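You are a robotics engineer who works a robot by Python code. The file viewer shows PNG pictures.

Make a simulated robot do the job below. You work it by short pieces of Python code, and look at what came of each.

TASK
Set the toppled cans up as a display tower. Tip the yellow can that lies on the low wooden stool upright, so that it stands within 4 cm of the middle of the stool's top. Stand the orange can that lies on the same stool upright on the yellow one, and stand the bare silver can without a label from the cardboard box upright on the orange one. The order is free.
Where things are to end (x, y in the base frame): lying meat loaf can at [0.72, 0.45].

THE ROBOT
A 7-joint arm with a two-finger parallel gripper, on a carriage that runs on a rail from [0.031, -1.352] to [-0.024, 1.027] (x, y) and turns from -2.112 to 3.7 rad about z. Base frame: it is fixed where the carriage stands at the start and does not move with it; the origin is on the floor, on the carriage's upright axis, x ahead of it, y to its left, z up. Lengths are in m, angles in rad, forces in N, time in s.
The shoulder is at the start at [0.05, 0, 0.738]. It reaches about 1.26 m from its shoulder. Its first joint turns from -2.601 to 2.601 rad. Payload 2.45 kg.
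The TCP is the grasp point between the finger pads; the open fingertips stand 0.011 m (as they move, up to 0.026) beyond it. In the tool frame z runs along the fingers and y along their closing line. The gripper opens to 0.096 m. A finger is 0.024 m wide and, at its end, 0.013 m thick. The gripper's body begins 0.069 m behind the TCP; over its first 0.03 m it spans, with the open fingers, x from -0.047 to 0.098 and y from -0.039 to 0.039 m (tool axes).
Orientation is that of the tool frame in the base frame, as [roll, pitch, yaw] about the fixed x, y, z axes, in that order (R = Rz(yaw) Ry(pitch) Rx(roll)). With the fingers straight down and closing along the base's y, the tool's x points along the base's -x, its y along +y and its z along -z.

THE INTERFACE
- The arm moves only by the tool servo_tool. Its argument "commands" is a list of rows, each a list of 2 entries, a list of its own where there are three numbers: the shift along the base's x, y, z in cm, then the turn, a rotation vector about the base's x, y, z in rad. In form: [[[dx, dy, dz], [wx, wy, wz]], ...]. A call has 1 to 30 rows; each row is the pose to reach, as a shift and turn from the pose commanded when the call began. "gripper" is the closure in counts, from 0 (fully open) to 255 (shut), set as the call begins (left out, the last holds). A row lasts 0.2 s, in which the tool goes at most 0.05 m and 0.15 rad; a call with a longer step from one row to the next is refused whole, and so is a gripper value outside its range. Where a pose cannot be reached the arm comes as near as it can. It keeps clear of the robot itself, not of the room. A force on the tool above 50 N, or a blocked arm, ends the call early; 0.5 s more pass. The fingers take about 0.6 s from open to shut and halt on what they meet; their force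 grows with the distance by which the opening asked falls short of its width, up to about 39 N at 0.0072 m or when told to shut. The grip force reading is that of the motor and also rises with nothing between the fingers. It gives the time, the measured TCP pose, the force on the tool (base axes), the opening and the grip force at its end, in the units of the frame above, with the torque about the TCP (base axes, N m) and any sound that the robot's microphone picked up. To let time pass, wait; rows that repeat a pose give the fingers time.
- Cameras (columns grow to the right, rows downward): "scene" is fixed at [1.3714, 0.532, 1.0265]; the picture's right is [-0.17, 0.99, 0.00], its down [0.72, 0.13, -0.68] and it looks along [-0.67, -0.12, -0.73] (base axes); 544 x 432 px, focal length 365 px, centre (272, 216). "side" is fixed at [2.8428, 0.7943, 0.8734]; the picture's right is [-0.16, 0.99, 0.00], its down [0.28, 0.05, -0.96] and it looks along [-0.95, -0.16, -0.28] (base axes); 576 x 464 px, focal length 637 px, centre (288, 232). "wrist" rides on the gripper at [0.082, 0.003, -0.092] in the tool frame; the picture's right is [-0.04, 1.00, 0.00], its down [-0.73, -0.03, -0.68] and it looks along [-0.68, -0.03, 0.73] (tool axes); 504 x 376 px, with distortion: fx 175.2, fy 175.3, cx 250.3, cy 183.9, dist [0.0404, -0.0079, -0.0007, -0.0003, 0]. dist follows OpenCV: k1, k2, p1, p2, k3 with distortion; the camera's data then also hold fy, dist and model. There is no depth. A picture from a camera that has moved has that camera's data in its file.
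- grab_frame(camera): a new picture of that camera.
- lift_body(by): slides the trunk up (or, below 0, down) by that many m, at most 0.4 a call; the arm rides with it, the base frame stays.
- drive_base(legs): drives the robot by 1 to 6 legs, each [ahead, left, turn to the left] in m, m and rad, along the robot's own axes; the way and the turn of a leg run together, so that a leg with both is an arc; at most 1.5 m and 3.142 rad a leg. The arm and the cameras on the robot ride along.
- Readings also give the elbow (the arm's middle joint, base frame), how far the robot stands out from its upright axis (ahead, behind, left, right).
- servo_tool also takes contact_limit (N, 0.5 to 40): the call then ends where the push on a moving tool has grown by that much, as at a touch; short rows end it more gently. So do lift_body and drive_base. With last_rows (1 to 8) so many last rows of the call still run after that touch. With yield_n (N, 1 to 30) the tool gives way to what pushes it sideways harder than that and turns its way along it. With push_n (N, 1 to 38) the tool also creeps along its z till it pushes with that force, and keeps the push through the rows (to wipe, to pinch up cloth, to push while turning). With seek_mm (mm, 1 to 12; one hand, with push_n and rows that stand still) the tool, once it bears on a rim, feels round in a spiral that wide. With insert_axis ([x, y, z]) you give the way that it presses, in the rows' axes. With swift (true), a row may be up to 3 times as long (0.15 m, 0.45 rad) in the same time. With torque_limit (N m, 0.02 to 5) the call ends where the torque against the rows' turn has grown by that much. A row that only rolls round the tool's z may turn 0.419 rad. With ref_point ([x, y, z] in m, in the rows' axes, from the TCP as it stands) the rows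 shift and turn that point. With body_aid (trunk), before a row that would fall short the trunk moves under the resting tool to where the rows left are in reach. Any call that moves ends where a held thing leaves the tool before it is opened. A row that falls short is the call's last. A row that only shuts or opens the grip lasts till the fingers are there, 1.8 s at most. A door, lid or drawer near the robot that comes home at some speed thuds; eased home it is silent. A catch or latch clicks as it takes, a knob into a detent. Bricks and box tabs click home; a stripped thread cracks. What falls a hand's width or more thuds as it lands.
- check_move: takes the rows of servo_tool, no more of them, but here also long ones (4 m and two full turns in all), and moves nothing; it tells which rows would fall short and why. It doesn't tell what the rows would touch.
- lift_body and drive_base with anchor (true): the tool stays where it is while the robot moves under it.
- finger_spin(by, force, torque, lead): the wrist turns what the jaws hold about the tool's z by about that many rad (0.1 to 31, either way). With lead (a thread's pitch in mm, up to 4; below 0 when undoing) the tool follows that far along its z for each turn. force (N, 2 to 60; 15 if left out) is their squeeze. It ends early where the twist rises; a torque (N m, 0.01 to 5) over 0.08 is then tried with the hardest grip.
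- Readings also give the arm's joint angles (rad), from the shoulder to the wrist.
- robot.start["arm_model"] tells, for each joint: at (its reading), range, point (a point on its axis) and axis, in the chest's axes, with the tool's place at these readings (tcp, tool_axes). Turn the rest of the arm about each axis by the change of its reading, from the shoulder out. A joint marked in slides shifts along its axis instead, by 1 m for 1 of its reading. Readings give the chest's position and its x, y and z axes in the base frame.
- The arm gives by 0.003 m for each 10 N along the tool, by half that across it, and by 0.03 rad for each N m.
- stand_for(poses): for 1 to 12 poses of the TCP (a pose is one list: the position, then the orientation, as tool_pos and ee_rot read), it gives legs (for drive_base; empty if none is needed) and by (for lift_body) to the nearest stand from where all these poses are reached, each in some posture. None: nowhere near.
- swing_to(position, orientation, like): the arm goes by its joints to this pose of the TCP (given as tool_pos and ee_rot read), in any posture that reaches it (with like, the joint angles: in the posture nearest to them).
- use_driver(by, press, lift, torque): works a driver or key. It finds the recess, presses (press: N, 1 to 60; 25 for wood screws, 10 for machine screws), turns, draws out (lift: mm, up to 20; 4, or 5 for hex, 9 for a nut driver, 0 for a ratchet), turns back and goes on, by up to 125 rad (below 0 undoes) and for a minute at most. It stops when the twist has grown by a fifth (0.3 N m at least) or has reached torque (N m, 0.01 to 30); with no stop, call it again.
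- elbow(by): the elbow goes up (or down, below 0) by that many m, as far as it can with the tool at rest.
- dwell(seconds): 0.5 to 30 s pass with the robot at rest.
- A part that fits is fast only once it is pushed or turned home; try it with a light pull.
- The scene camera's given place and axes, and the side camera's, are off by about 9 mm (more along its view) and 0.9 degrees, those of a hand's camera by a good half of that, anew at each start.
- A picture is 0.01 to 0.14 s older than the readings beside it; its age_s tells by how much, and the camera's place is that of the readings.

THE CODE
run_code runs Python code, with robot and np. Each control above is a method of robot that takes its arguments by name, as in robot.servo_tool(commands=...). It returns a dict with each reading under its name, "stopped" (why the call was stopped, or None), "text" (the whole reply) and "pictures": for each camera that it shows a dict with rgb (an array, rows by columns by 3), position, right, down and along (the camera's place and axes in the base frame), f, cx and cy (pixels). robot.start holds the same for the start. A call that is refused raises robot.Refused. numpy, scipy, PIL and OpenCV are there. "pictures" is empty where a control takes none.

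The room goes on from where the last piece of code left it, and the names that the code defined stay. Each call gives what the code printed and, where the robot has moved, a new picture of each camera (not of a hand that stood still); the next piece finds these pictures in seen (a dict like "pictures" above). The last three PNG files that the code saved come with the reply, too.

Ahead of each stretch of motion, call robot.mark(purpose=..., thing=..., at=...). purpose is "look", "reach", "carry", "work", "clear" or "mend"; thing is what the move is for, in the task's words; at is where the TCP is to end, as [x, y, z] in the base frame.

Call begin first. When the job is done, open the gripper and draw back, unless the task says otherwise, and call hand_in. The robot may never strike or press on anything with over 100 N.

Request:
begin()

```text
The code runs in /workdir/runs/start0.
time: 0.0
tool_pos: [0.7792, -0.1009, 0.48]
ee_rot: [3.141, 0.0, 3.141]
force: [0.1, 0.2, 0.0]
torque: [0.01, -0.01, -0.02]
width: 0.0958
grip_force: 0.1
joint angles: [0.138, 1.515, 0.129, 0.147, 0.0, -1.517, -0.138]
elbow: [0.6801, -0.0869, 0.7023]
trunk travel left (down, up): [-0.243, 0.467]
robot x, y, heading: [0.0006, 0.0031, -0.001]
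stands out: [0.826, 0.267, 1.24, 1.565]
chest position: [-0.0011, -0.0008, 0.7374]
chest axes: [[1.0, 0.0, 0.0], [0.0, 1.0, 0.0], [0.0, 0.0, 1.0]]
at 0 s; pictures: scene, wrist, side
```

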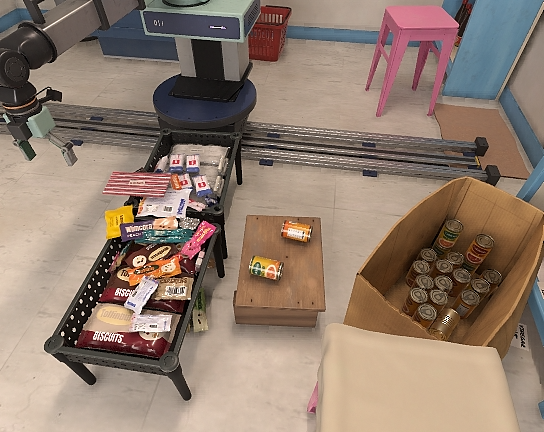

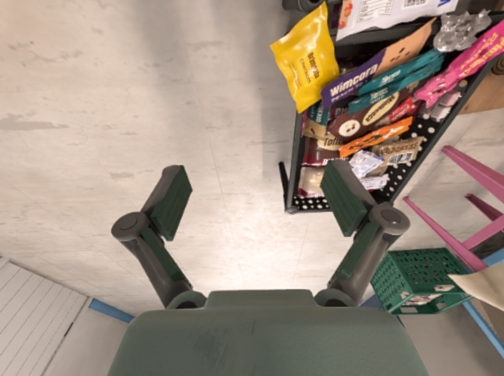

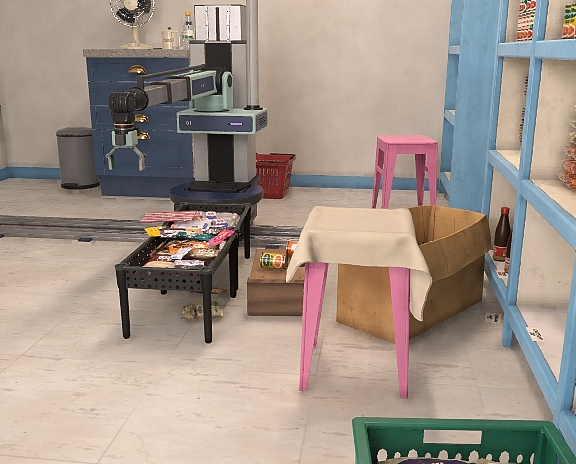

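```python
from PIL import Image
import cv2, json
s=robot.start
print(s.keys())
print(s['arm_model'])
for k,p in s['pictures'].items():
    print(k,{a:b for a,b in p.items() if a!='rgb'})
def crop(p,box,sc,name):
    im=Image.fromarray(np.asarray(p['rgb']).astype(np.uint8)).crop(box)
    im=im.resize((im.width*sc,im.height*sc),Image.BICUBIC); im.save(name)
P=s['pictures']
crop(P['scene'],(220,200,340,340),8,'a.png')
crop(P['scene'],(340,165,544,365),5,'b.png')
crop(P['side'],(220,190,500,350),4,'c.png')
```

```text
dict_keys(['stopped', 'text', 'time', 'tool_pos', 'ee_rot', 'force', 'torque', 'width', 'grip_force', 'joint angles', 'elbow', 'trunk travel left (down, up)', 'robot x, y, heading', 'stands out', 'chest position', 'chest axes', 'pictures', 'arm_model'])
{'at': [0.13718, 1.51582, 0.12985, 0.14713, 0.0, -1.51582, -0.13736], 'range': [[-2.56563, 2.56563], [0.66323, 2.40855], [0.0, 0.29671], [0.0, 0.29671], [-2.86234, 2.86234], [-2.00713, 2.00713], [-3.00197, 3.00197]], 'point': [[0.05, 0.0, -0.13], [0.05, 0.0, 0.0], [0.5148, -0.0642, -0.0258], [0.6801, -0.087, -0.035], [0.6801, -0.087, -0.035], [0.7791, -0.1007, -0.0405], [0.7791, -0.1007, -0.1055]], 'axis': [[0.0, 0.0, -1.0], [-0.1368, -0.9906, 0.0], [0.9891, -0.1366, -0.055], [0.9891, -0.1366, -0.055], [0.9891, -0.1366, -0.055], [-0.1368, -0.9906, 0.0001], [-0.0001, -0.0001, -1.0]], 'slides': [False, False, True, True, False, False, False], 'tcp': [0.779, -0.1007, -0.2571], 'tool_axes': [[-1.0, 0.0, 0.0001], [0.0, 1.0, -0.0001], [-0.0001, -0.0001, -1.0]]}
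scene {'position': array([1.3714, 0.532 , 1.0265]), 'right': array([-0.1716,  0.9852,  0.    ]), 'down': array([ 0.719 ,  0.1252, -0.6836]), 'along': array([-0.6735, -0.1173, -0.7298]), 'f': 365.3, 'cx': 272.0, 'cy': 216.0, 'age_s': 0.12}
wrist {'position': array([ 0.6983, -0.0974,  0.5733]), 'right': array([ 4.030e-02,  9.992e-01, -7.000e-04]), 'down': array([ 0.7339, -0.0292,  0.6786]), 'along': array([ 0.678 , -0.0279, -0.7345]), 'f': 175.2, 'cx': 250.3, 'cy': 183.9, 'fy': 175.3, 'dist': array([ 0.0404, -0.0079, -0.0007, -0.0003,  0.    ]), 'model': 'radial', 'age_s': 0.037}
side {'position': array([2.8428, 0.7943, 0.8734]), 'right': array([-0.1625,  0.9867,  0.    ]), 'down': array([ 0.2761,  0.0455, -0.9601]), 'along': array([-0.9473, -0.156 , -0.2798]), 'f': 637.4, 'cx': 288.0, 'cy': 232.0, 'age_s': 0.117}
at 0 s; pictures: a.png, b.png, c.png
```

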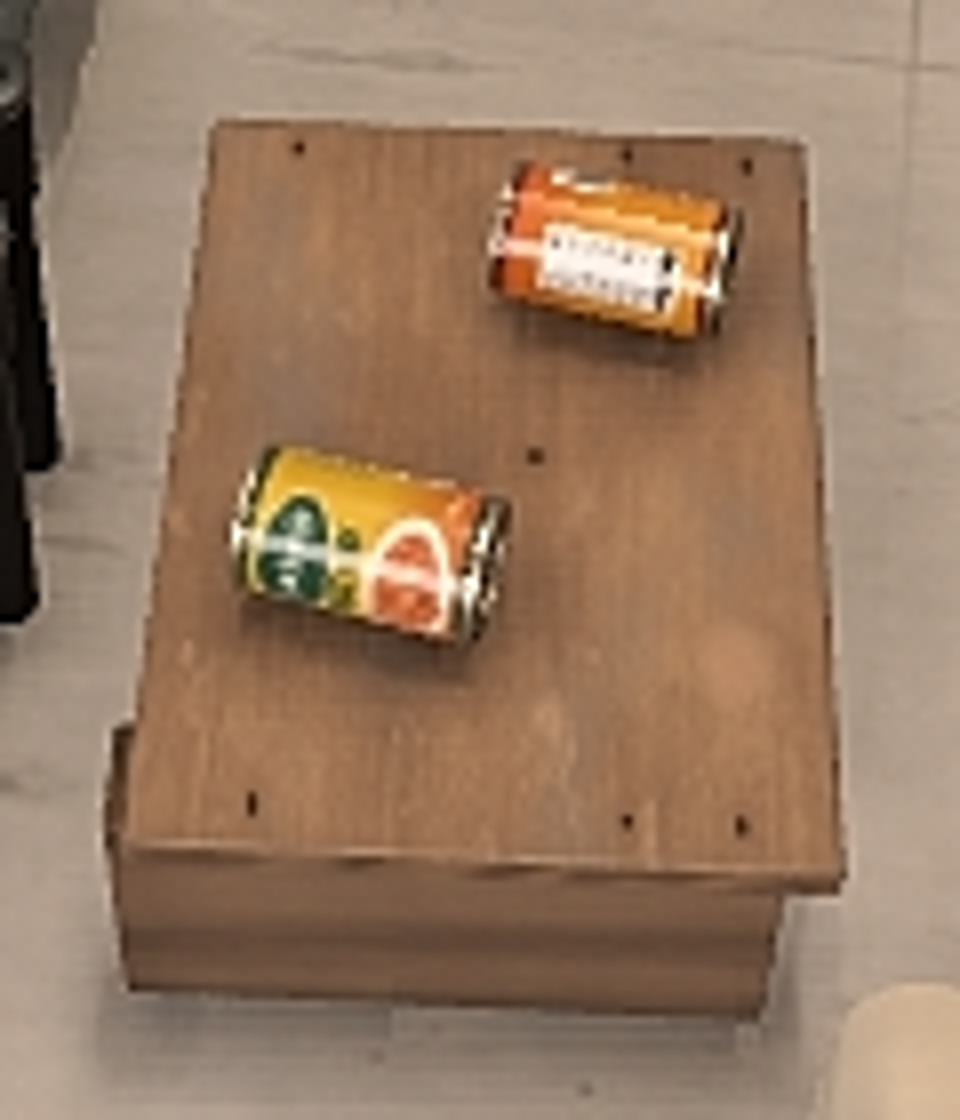

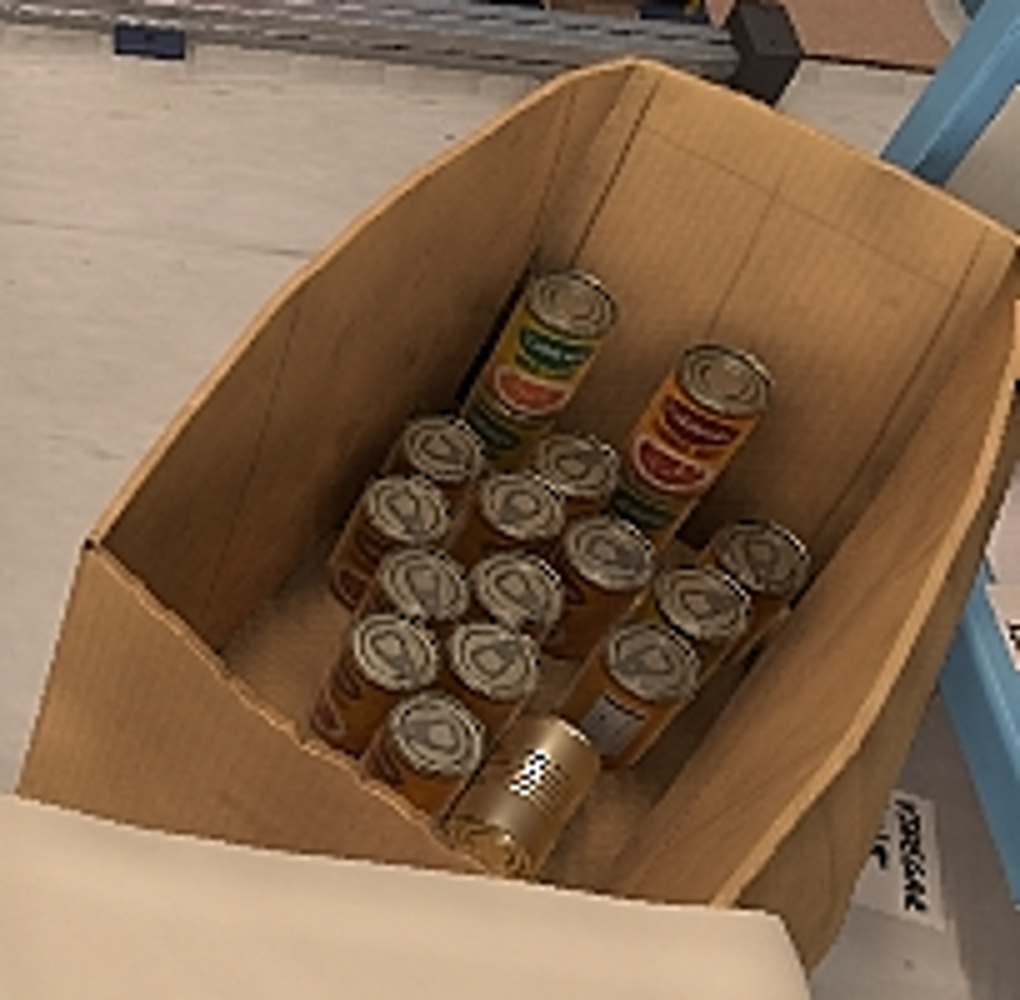

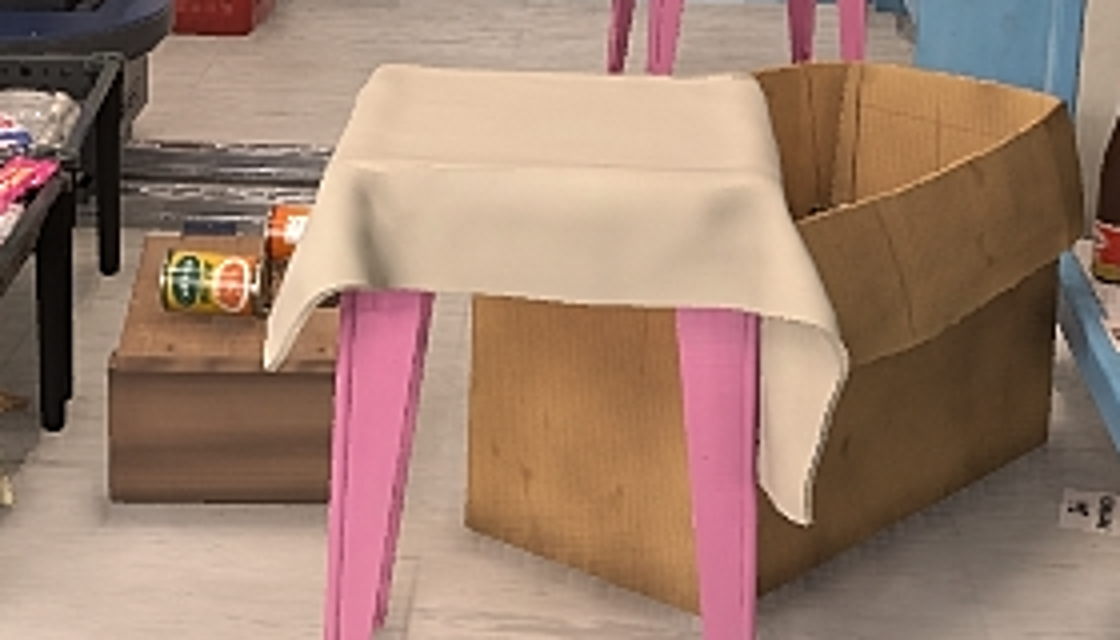

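```python
def avg(cam,n=8):
    fs=[robot.grab_frame(camera=cam) for _ in range(n)]
    ps=[f['pictures'][cam] for f in fs]
    p=dict(ps[-1]); p['rgb']=np.mean([np.asarray(q['rgb'],float) for q in ps],0)
    return p
S0=avg('scene',6); D0=avg('side',6)
def ray(p,uv):
    u,v=uv
    if 'dist' in p:
        K=np.array([[p['f'],0,p['cx']],[0,p['fy'],p['cy']],[0,0,1]])
        x,y=cv2.undistortPoints(np.array([[[u,v]]],float),K,np.array(p['dist']))[0,0]
    else: x,y=(u-p['cx'])/p['f'],(v-p['cy'])/p['f']
    d=x*np.array(p['right'])+y*np.array(p['down'])+np.array(p['along'])
    return np.array(p['position']),d/np.linalg.norm(d)
def onz(p,uv,z):
    o,d=ray(p,uv); return o+d*(z-o[2])/d[2]
def tri(*obs):
    A=np.zeros((3,3));b=np.zeros(3);rs=[]
    for p,uv in obs:
        o,d=ray(p,uv);M=np.eye(3)-np.outer(d,d);A+=M;b+=M@o;rs.append((o,M))
    X=np.linalg.solve(A,b)
    return X,[float(np.linalg.norm(M@(X-o))) for o,M in rs]
def proj(p,X):
    X=np.atleast_2d(X)-np.array(p['position'])
    c=np.stack([X@p['right'],X@p['down'],X@p['along']],1)
    x,y=c[:,0]/c[:,2],c[:,1]/c[:,2]
    if 'dist' in p:
        k1,k2,p1,p2,k3=p['dist'];r2=x*x+y*y;g=1+k1*r2+k2*r2*r2+k3*r2**3
        x,y=x*g+2*p1*x*y+p2*(r2+2*x*x),y*g+p1*(r2+2*y*y)+2*p2*x*y
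    return np.stack([p['cx']+p['f']*x,p['cy']+p.get('fy',p['f'])*y],1)
np.set_printoptions(precision=4,suppress=True)
print('FL',tri((S0,(236,305.6)),(D0,(248,278.75))))
print('BL',tri((S0,(246.9,215.3)),(D0,(256.5,249))))
print('FL bottom',tri((S0,(236.2,323.7)),(D0,(247.5,315))))
print('yellow',tri((S0,(266.6,268.2)),(D0,(273,260.6))))
print('box back corner',tri((S0,(468,177)),(D0,(433,206))))
print('box right corner',tri((S0,(545,213)),(D0,(485,215))))
crop(S0,(410,280,480,350),14,'a.png')
crop(S0,(240,212,320,292),12,'b.png')
crop(D0,(240,230,320,320),12,'c.png')
print(robot.grab_frame(camera='scene')['text'])
```

```text
FL (array([0.8912, 0.3429, 0.1278]), [0.005212612965066953, 0.0052126129650669735])
BL (array([0.5479, 0.2975, 0.1213]), [0.004344356674215441, 0.004344356674215431])
FL bottom (array([ 0.8769,  0.3326, -0.0099]), [0.002496783960610228, 0.0024967839606103424])
yellow (array([0.7751, 0.4066, 0.1567]), [0.005674124477481325, 0.005674124477481474])
box back corner (array([0.4475, 0.9617, 0.3   ]), [0.009029150161379559, 0.009029150161379538])
box right corner (array([0.5764, 1.1341, 0.3067]), [0.009269795445785505, 0.009269795445785456])
taken
at 0 s; pictures: a.png, b.png, c.png
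```

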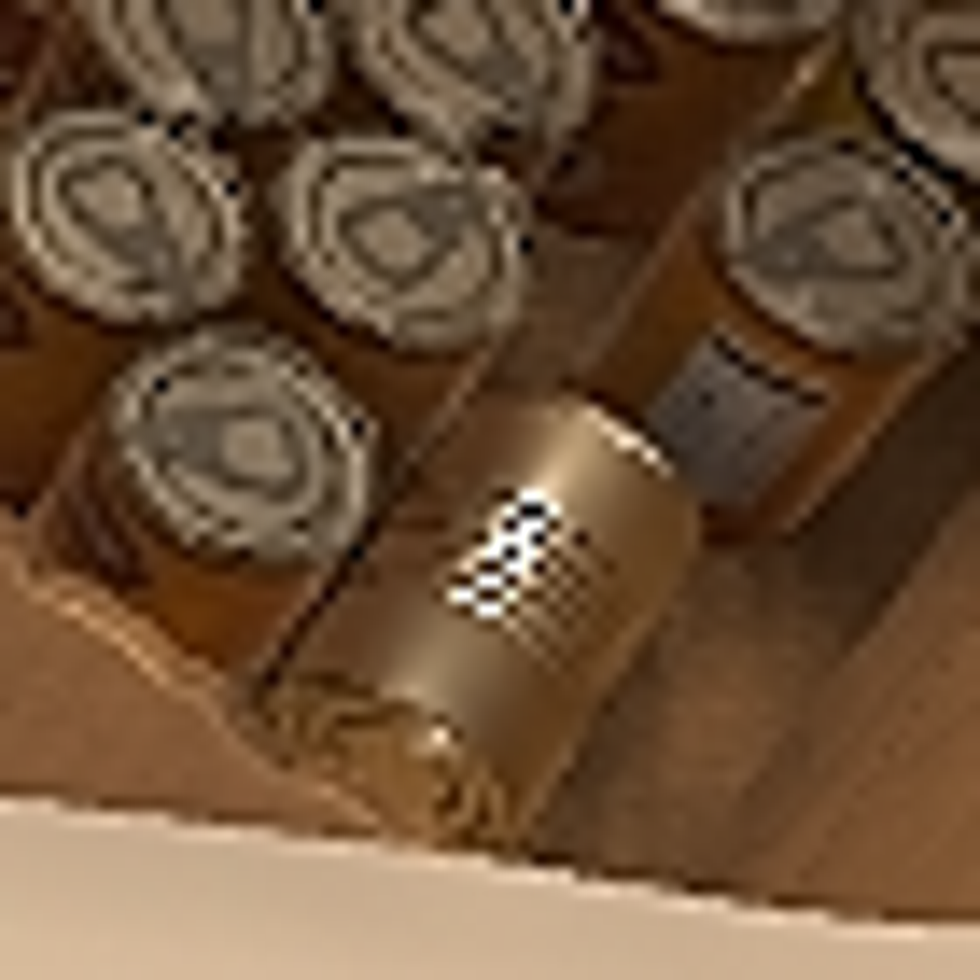

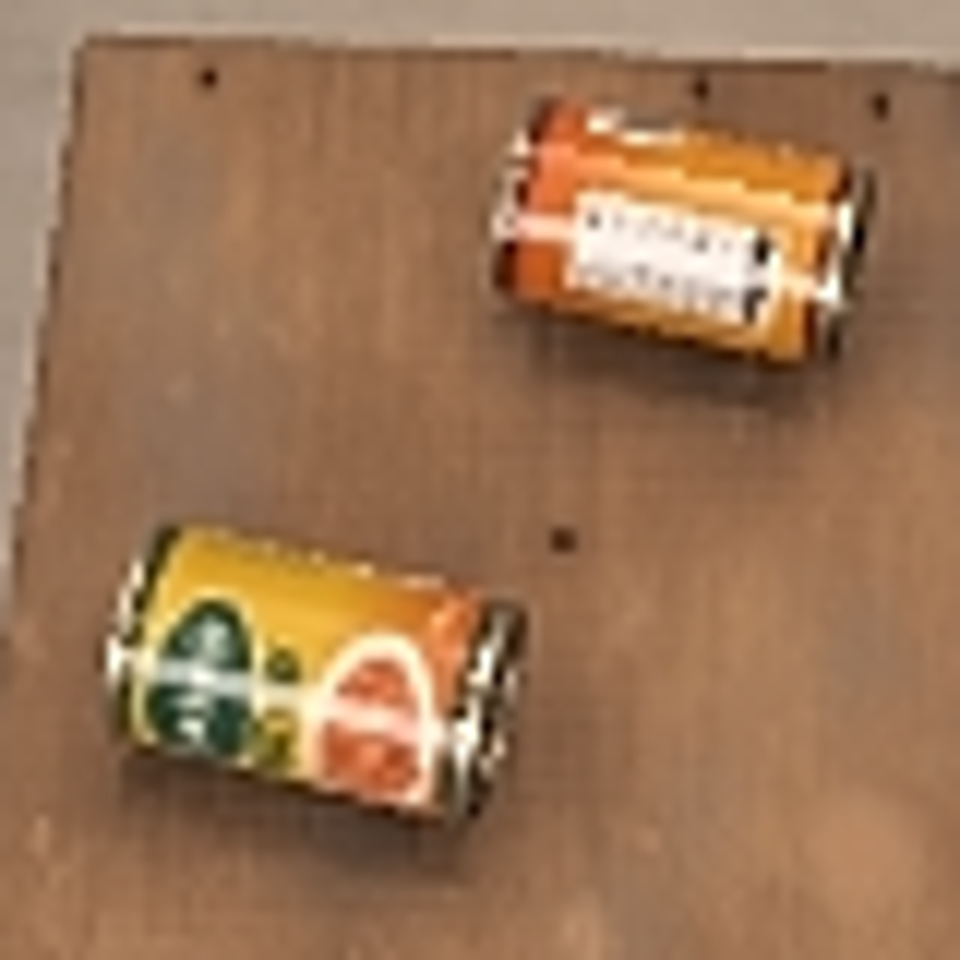

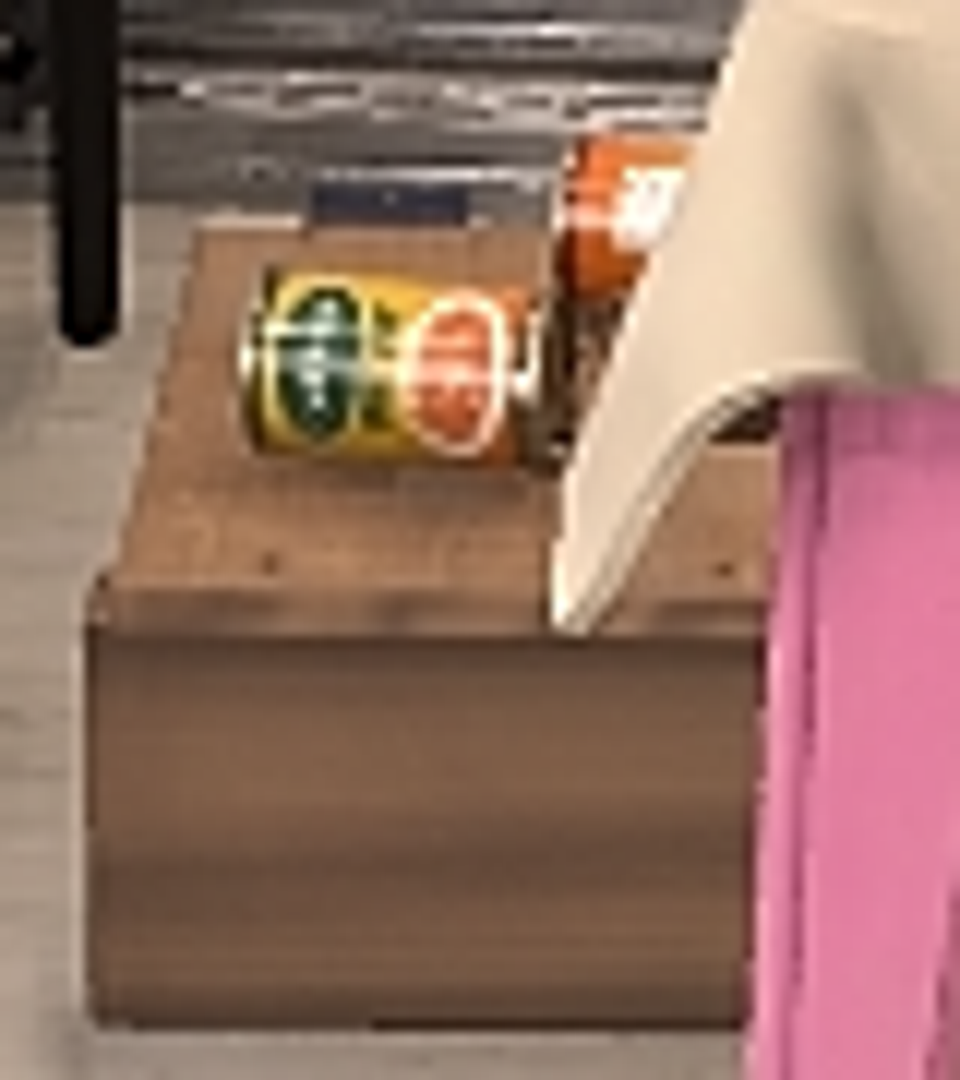

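```python
zs=0.13
cs=[onz(S0,uv,zs) for uv in [(246.9,215.3),(320.6,217.8),(325.5,309.4),(236,305.6)]]
print(np.array(cs),np.mean(cs,0))
f=lambda x,y:(240+x/12,212+y/12)
for nm,pts in dict(yellow=[(160,522),(530,605),(480,822),(108,735)],orange=[(535,97),(878,165),(835,368),(492,290)]).items():
    q=np.array([onz(S0,f(*p),zs+0.028) for p in pts]);print(nm,q,q.mean(0),np.linalg.norm(q[1]-q[0]),np.linalg.norm(q[2]-q[3]),np.linalg.norm(q[1]-q[2]))
g=lambda x,y:(410+x/14,280+y/14)
q=np.array([onz(S0,g(*p),0.035) for p in [(470,395),(705,530),(510,850),(255,705)]]);print('silver',q,q.mean(0))
h=lambda x,y:(340+x/5,165+y/5)
print('rim',np.array([onz(S0,h(*p),0.305) for p in [(640,60),(1020,240),(860,745),(715,905),(450,835),(88,543),(290,290),(560,80)]]))
print('cans',np.array([onz(S0,h(*p),0.095) for p in [(437,733),(395,652),(493,660),(652,660),(702,602),(762,557),(425,585),(517,592),(610,552),(405,510),(522,508),(443,448),(575,465)]]))
print('stack',np.array([onz(S0,h(*p),0.18) for p in [(570,303),(725,378)]]))
print('cloth',tri((S0,(326,324)),(D0,(314,207))),tri((S0,(497,348)),(D0,(409,209))))
print('rack',tri((S0,(172,365)),(D0,(207,272))),tri((S0,(238,135)),(D0,(248,205))))
crop(S0,(0,0,280,180),4,'a.png')
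crop(D0,(90,0,290,230),5,'b.png')
```

```text
[[0.5554 0.304  0.13  ]
 [0.5243 0.5496 0.13  ]
 [0.8612 0.5905 0.13  ]
 [0.8917 0.3485 0.13  ]] [0.7081 0.4482 0.13  ]
yellow [[0.7371 0.3655 0.158 ]
 [0.7462 0.4591 0.158 ]
 [0.8094 0.4568 0.158 ]
 [0.8006 0.3663 0.158 ]] [0.7734 0.4119 0.158 ] 0.09403914102471782 0.09098341824623954 0.06325871654183535
orange [[0.5807 0.4355 0.158 ]
 [0.5893 0.5286 0.158 ]
 [0.66   0.5244 0.158 ]
 [0.6494 0.4346 0.158 ]] [0.6199 0.4808 0.158 ] 0.09351801707250225 0.09048706123798819 0.07084090524567142
silver [[0.7422 0.9463 0.035 ]
 [0.7665 0.9905 0.035 ]
 [0.8464 0.9395 0.035 ]
 [0.8232 0.8925 0.035 ]] [0.7946 0.9422 0.035 ]
rim [[0.4461 0.9691 0.305 ]
 [0.5672 1.145  0.305 ]
 [0.9026 0.9773 0.305 ]
 [0.9883 0.9    0.305 ]
 [0.9756 0.7976 0.305 ]
 [0.8543 0.6468 0.305 ]
 [0.6732 0.7504 0.305 ]
 [0.4733 0.9188 0.305 ]]
cans [[0.7991 0.875  0.095 ]
 [0.7497 0.8569 0.095 ]
 [0.7454 0.9122 0.095 ]
 [0.7296 1.0029 0.095 ]
 [0.6836 1.0397 0.095 ]
 [0.644  1.0822 0.095 ]
 [0.6995 0.8791 0.095 ]
 [0.6952 0.9326 0.095 ]
 [0.656  0.9922 0.095 ]
 [0.6455 0.8729 0.095 ]
 [0.6315 0.9444 0.095 ]
 [0.592  0.9017 0.095 ]
 [0.5915 0.9821 0.095 ]]
stack [[0.5336 0.9586 0.18  ]
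 [0.5802 1.04   0.18  ]]
cloth (array([1.0572, 0.5755, 0.425 ]), [0.0013016225565210076, 0.00130162255652069]) (array([1.0575, 0.8518, 0.433 ]), [0.004567660975004322, 0.004567660975004265])
rack (array([1.1063, 0.2635, 0.2238]), [0.0011103698704060835, 0.0011103698704060883]) (array([0.221 , 0.1927, 0.2122]), [0.005767282678190278, 0.00576728267819015])
at 0 s; pictures: a.png, b.png
```

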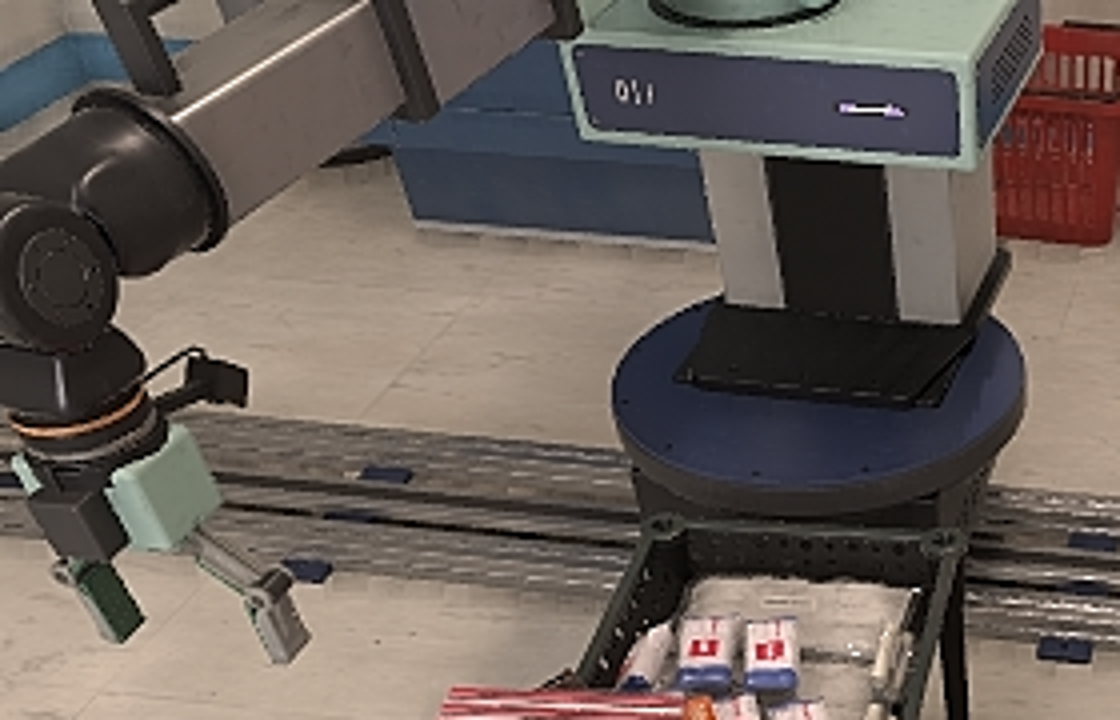

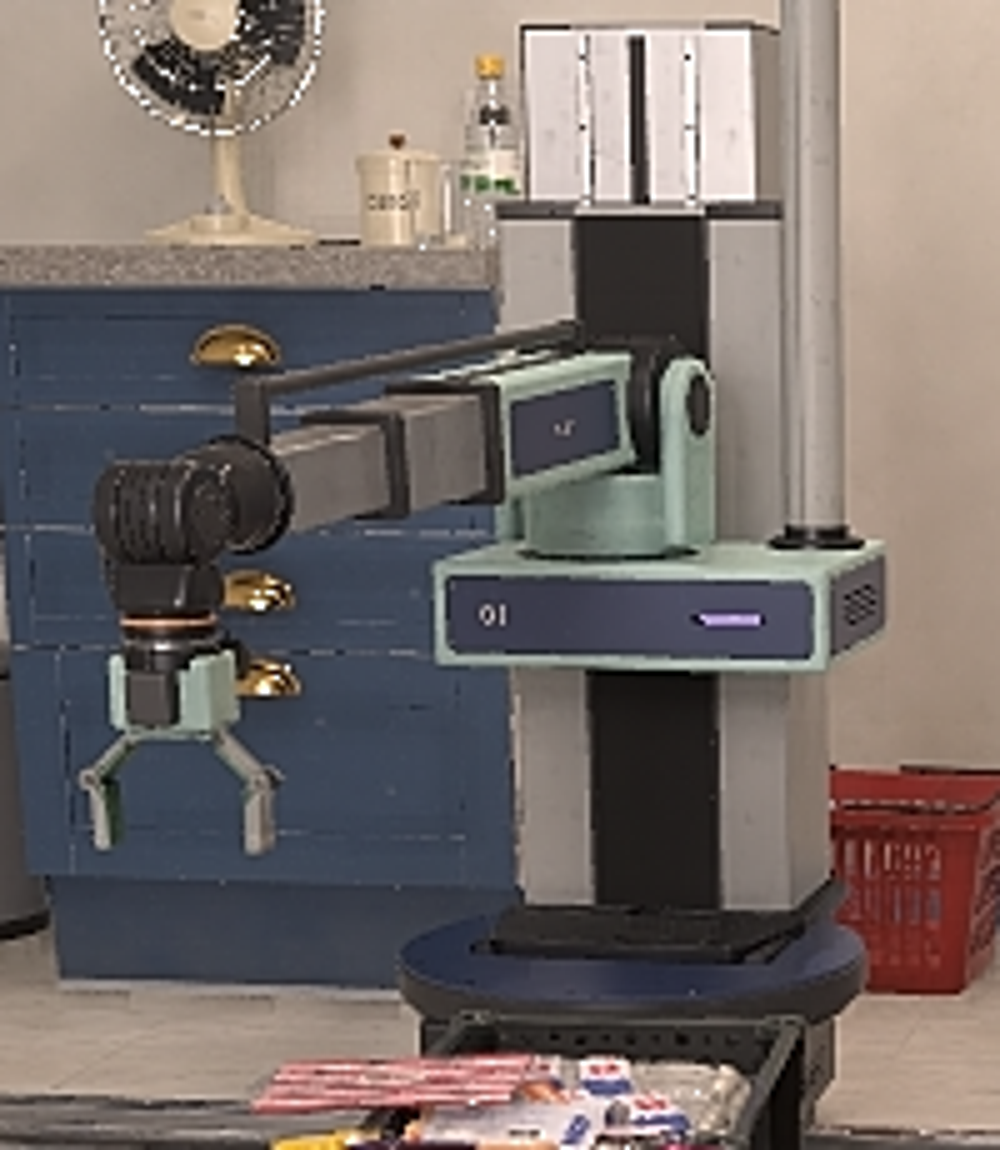

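```python
print('disk L',tri((S0,(153,98)),(D0,(170,191))),'R',tri((S0,(256.5,97)),(D0,(263,192))))
print('rack foot',onz(S0,(240,184),0),onz(D0,(247,258),0))
for uv in [(238,135),(166,131),(219,213),(172,365),(52,346),(215,228)]: print(uv,onz(S0,uv,0.225))
crop(S0,(140,70,280,230),6,'a.png')
crop(D0,(110,170,290,350),6,'b.png')
from scipy.spatial.transform import Rotation as Rot, Slerp
def Rof(r): return Rot.from_euler('xyz',r['ee_rot']).as_matrix()
def toolR(z,x):
    z=np.array(z,float);z/=np.linalg.norm(z);x=np.array(x,float);x-=z*(x@z);x/=np.linalg.norm(x)
    return np.stack([x,np.cross(z,x),z],1)
AM=s['arm_model']
def fk(q,chest):
    R=np.eye(3);t=np.zeros(3)
    for i in range(7):
        a=np.array(AM['axis'][i]);a=a/np.linalg.norm(a);p=np.array(AM['point'][i]);d=q[i]-AM['at'][i]
        if AM['slides'][i]: t=t+R@(a*d)
        else:
            Ri=Rot.from_rotvec(a*d).as_matrix(); t=t+R@(p-Ri@p);R=R@Ri
    return R@np.array(AM['tcp'])+t+chest, R@np.array(AM['tool_axes']).T
from scipy.optimize import least_squares
def ik(p,R,q0,chest):
    def res(q):
        a,B=fk(q,chest);return np.r_[a-p,0.3*Rot.from_matrix(B@R.T).as_rotvec(),0.1*(q[2]-q[3]),1e-4*(q-q0)]
    return least_squares(res,q0).x
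q=np.array(s['joint angles']);ch=np.array([-0.011,0.45,0.7374])
d=np.radians
def tilt(t,yaw=0):  # t>0: fingers point to +y ; camera on +y side
    return Rot.from_rotvec([0,0,yaw]).as_matrix()@toolR([0,np.sin(t),-np.cos(t)],[0,np.cos(t),np.sin(t)])
for nm,p,R in [('above',[0.77,0.35,0.4],tilt(0,d(45))),('ypick',[0.78,0.405,0.162],tilt(d(40))),('mid',[0.75,0.42,0.22],tilt(0)),('yplace',[0.72,0.45,0.185],tilt(d(-50))),('opick',[0.63,0.49,0.162],tilt(d(-38))),('mid',[0.63,0.49,0.3],tilt(0)),('oplace',[0.72,0.45,0.275],tilt(d(52)))]:
    q=ik(np.array(p),R,q,ch);print(nm,q)
```

```text
disk L (array([ 0.0084, -0.2385,  0.2112]), [0.002893924976461545, 0.0028939249764614295]) R (array([-0.0945,  0.1977,  0.2004]), [0.00873631702135885, 0.008736317021358716])
rack foot [0.2659 0.2032 0.    ] [0.3083 0.1984 0.    ]
(238, 135) [0.239  0.2038 0.225 ]
(166, 131) [ 0.2606 -0.0751  0.225 ]
(219, 213) [0.647  0.2428 0.225 ]
(172, 365) [1.1066 0.2651 0.225 ]
(52, 346) [ 1.1125 -0.0166  0.225 ]
(215, 228) [0.7075 0.2476 0.225 ]
above [ 0.136   1.4085  0.1438  0.1438  0.0001 -1.4084  0.6492]
ypick [ 0.2437  1.0785  0.2031  0.2031  0.6949 -1.3434  1.071 ]
mid [ 0.0422  1.1709  0.1562  0.1562  0.0001 -1.1708  1.5284]
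yplace [-0.239   1.0382  0.1767  0.1767 -0.856  -1.3997  2.1266]
opick [-0.2853  0.9894  0.1384  0.1384 -0.6647 -1.2786  2.1489]
mid [-0.0675  1.214   0.086   0.086   0.0001 -1.2139  1.6381]
oplace [ 0.2456  1.1325  0.1576  0.1576  0.8748 -1.4828  1.0792]
at 0 s; pictures: a.png, b.png
```

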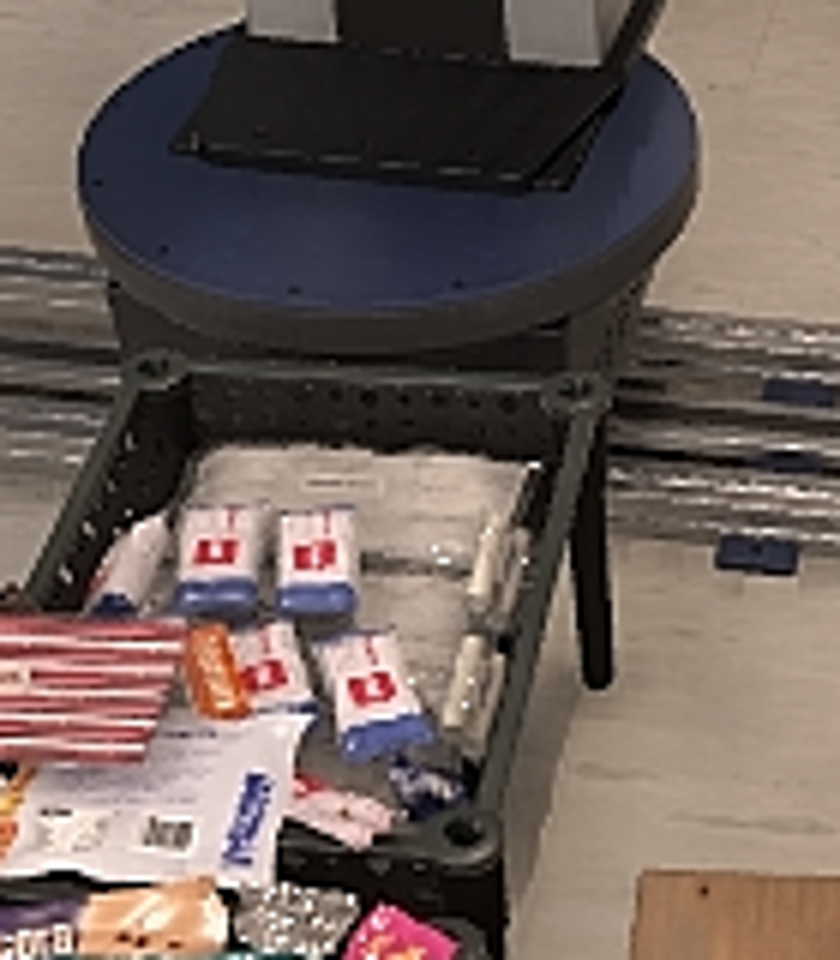

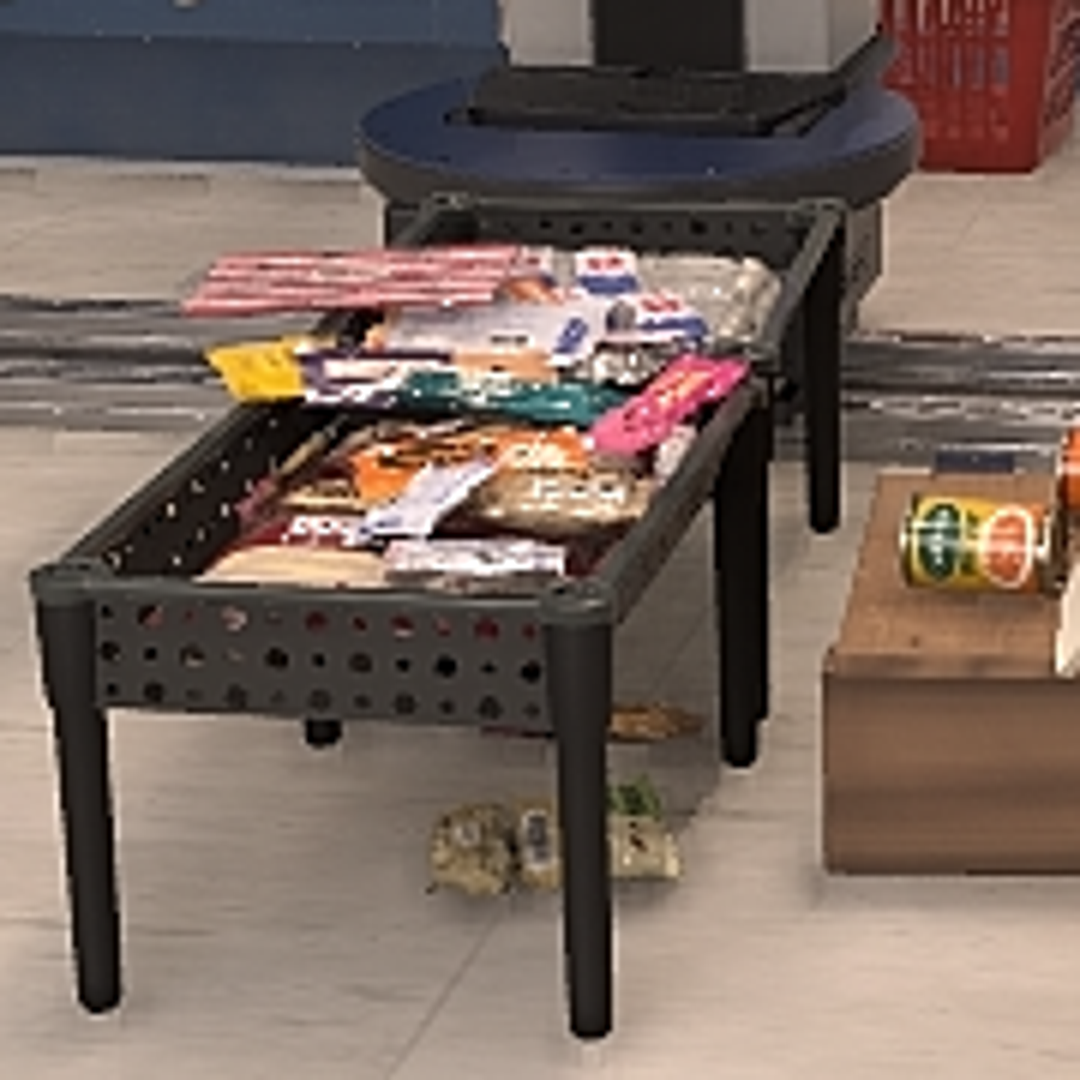

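```python
robot.mark(purpose="reach",thing="yellow can",at=[0.78,0.405,0.165])
r=robot.drive_base(legs=[[-0.0104,0.45,0]])
print(r['text'])
W1=avg('wrist',4); S1=avg('scene',4); D1=avg('side',4); r1=r
crop(W1,(0,0,504,376),2,'a.png')
```

```text
time: 2.8
tool_pos: [0.7687, 0.3614, 0.4805]
ee_rot: [-3.14, -0.001, -3.127]
force: [0.1, 0.3, -0.3]
torque: [0.04, -0.02, -0.04]
width: 0.0958
grip_force: 0.1
joint angles: [0.138, 1.515, 0.129, 0.147, 0.0, -1.515, -0.138]
elbow: [0.6734, 0.3709, 0.7024]
trunk travel left (down, up): [-0.243, 0.467]
robot x, y, heading: [-0.0072, 0.4494, 0.012]
stands out: [0.826, 0.267, 0.788, 2.015]
chest position: [-0.0118, 0.4509, 0.7377]
chest axes: [[0.9999, 0.0139, 0.0], [-0.0139, 0.9999, 0.0], [0.0, 0.0, 1.0]]
at 3 s; pictures: scene, wrist, side, a.png
```

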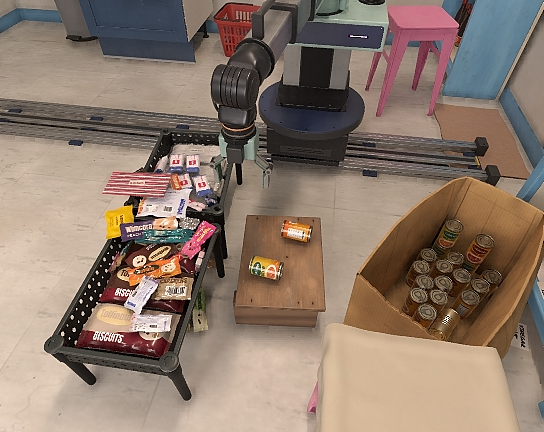

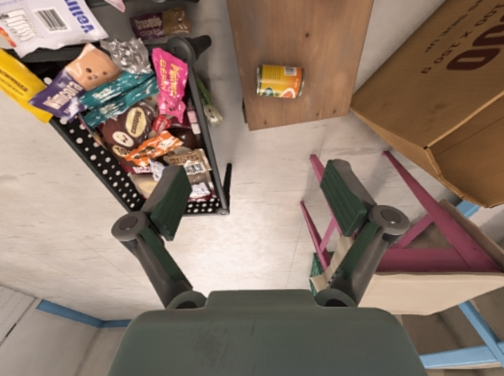

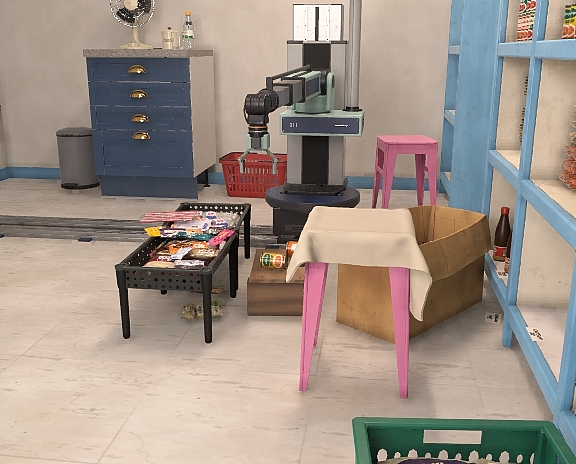

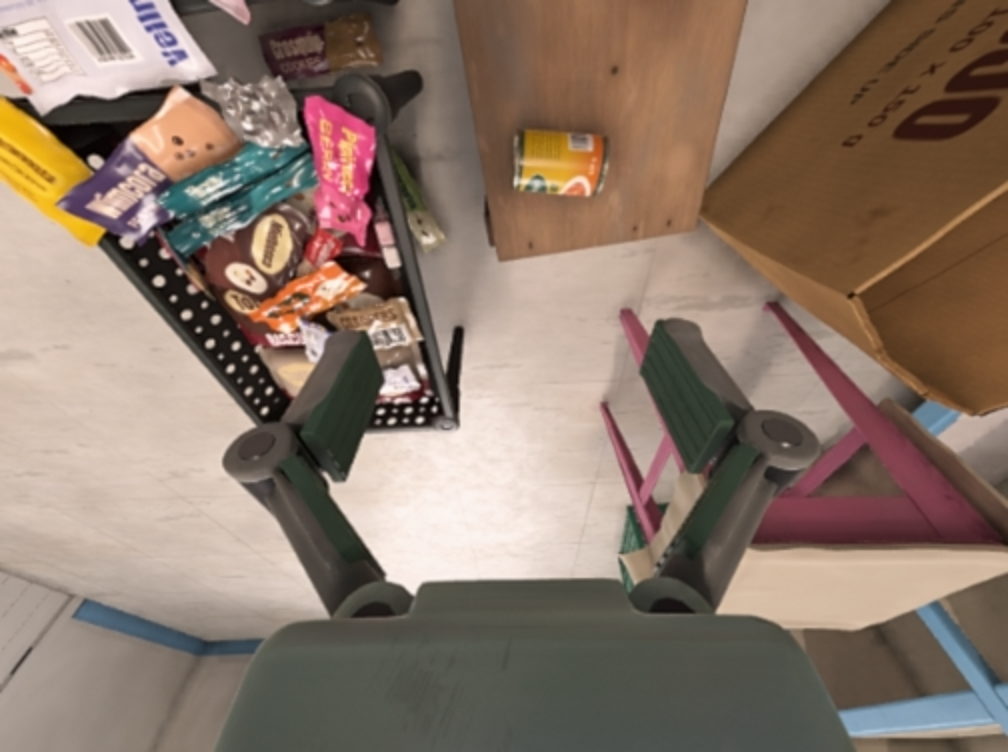

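```python
def dark(p,uv,w=3):
    g=np.asarray(p['rgb'],float).mean(2);u,v=int(round(uv[0]-.5)),int(round(uv[1]-.5))
    sub=g[v-w:v+w+1,u-w:u+w+1];j,i=np.unravel_index(sub.argmin(),sub.shape);u+=i-w;v+=j-w
    sub=g[v-w:v+w+1,u-w:u+w+1];m=np.median(sub);ww=np.clip(m-sub-0.3*(m-sub.min()),0,None)
    yy,xx=np.mgrid[-w:w+1,-w:w+1]
    return (u+.5+(ww*xx).sum()/ww.sum(),v+.5+(ww*yy).sum()/ww.sum())
nS={'mid':(286.9,257),'f1':(251.5,300.4),'f2':(298.4,302.6),'f3':(312.7,303.2),'b1':(257.3,218.5),'b2':(298.4,219.5),'b3':(313.3,220.7)}
nS={k:dark(S0,v,2) for k,v in nS.items()}
nW1={'mid':(307,35),'f1':(265.5,122.5),'f2':(318,114.5),'f3':(334.5,111.5)}
nW1={k:dark(W1,v) for k,v in nW1.items()}
for k in nW1: print(k,nS[k],nW1[k],tri((S0,nS[k]),(W1,nW1[k])))
print('yellow',tri((S0,(266.6,268.2)),(W1,(280,81))))
print('box corner',tri((S0,h(88,543)),(W1,(425.5,147.5))))
crop(W1,(230,20,360,140),8,'a.png')
crop(S1,(205,120,290,200),10,'b.png')
crop(D1,(230,120,290,180),14,'c.png')
print(proj(S1,r1['tool_pos']),proj(D1,r1['tool_pos']))
```

```text
mid (np.float64(286.9236722825622), np.float64(257.06649277345423)) (np.float64(307.3473926017146), np.float64(35.18000757826931)) (array([0.7169, 0.4648, 0.1473]), [0.0016205485059542354, 0.0016205485059542749])
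f1 (np.float64(251.5), np.float64(300.55316429812905)) (np.float64(265.25626620570443), np.float64(122.79732065687122)) (array([0.8779, 0.3924, 0.1465]), [0.002767559911991684, 0.0027675599119917488])
f2 (np.float64(298.5), np.float64(302.72491685144126)) (np.float64(317.5199912126538), np.float64(114.36511423550088)) (array([0.8616, 0.5181, 0.1456]), [0.0022292325986877594, 0.0022292325986880347])
f3 (np.float64(312.611733287388), np.float64(303.2798931771192)) (np.float64(334.5046377887023), np.float64(111.51855115480939)) (array([0.8565, 0.5561, 0.1458]), [0.0025900050100853074, 0.0025900050100854674])
yellow (array([0.7827, 0.417 , 0.1707]), [0.003064310388169478, 0.003064310388169459])
box corner (array([0.8574, 0.6473, 0.3116]), [0.0018968893345069704, 0.0018968893345067837])
[[243.3522 179.9066]] [[261.1916 167.9903]]
at 3 s; pictures: a.png, b.png, c.png
```

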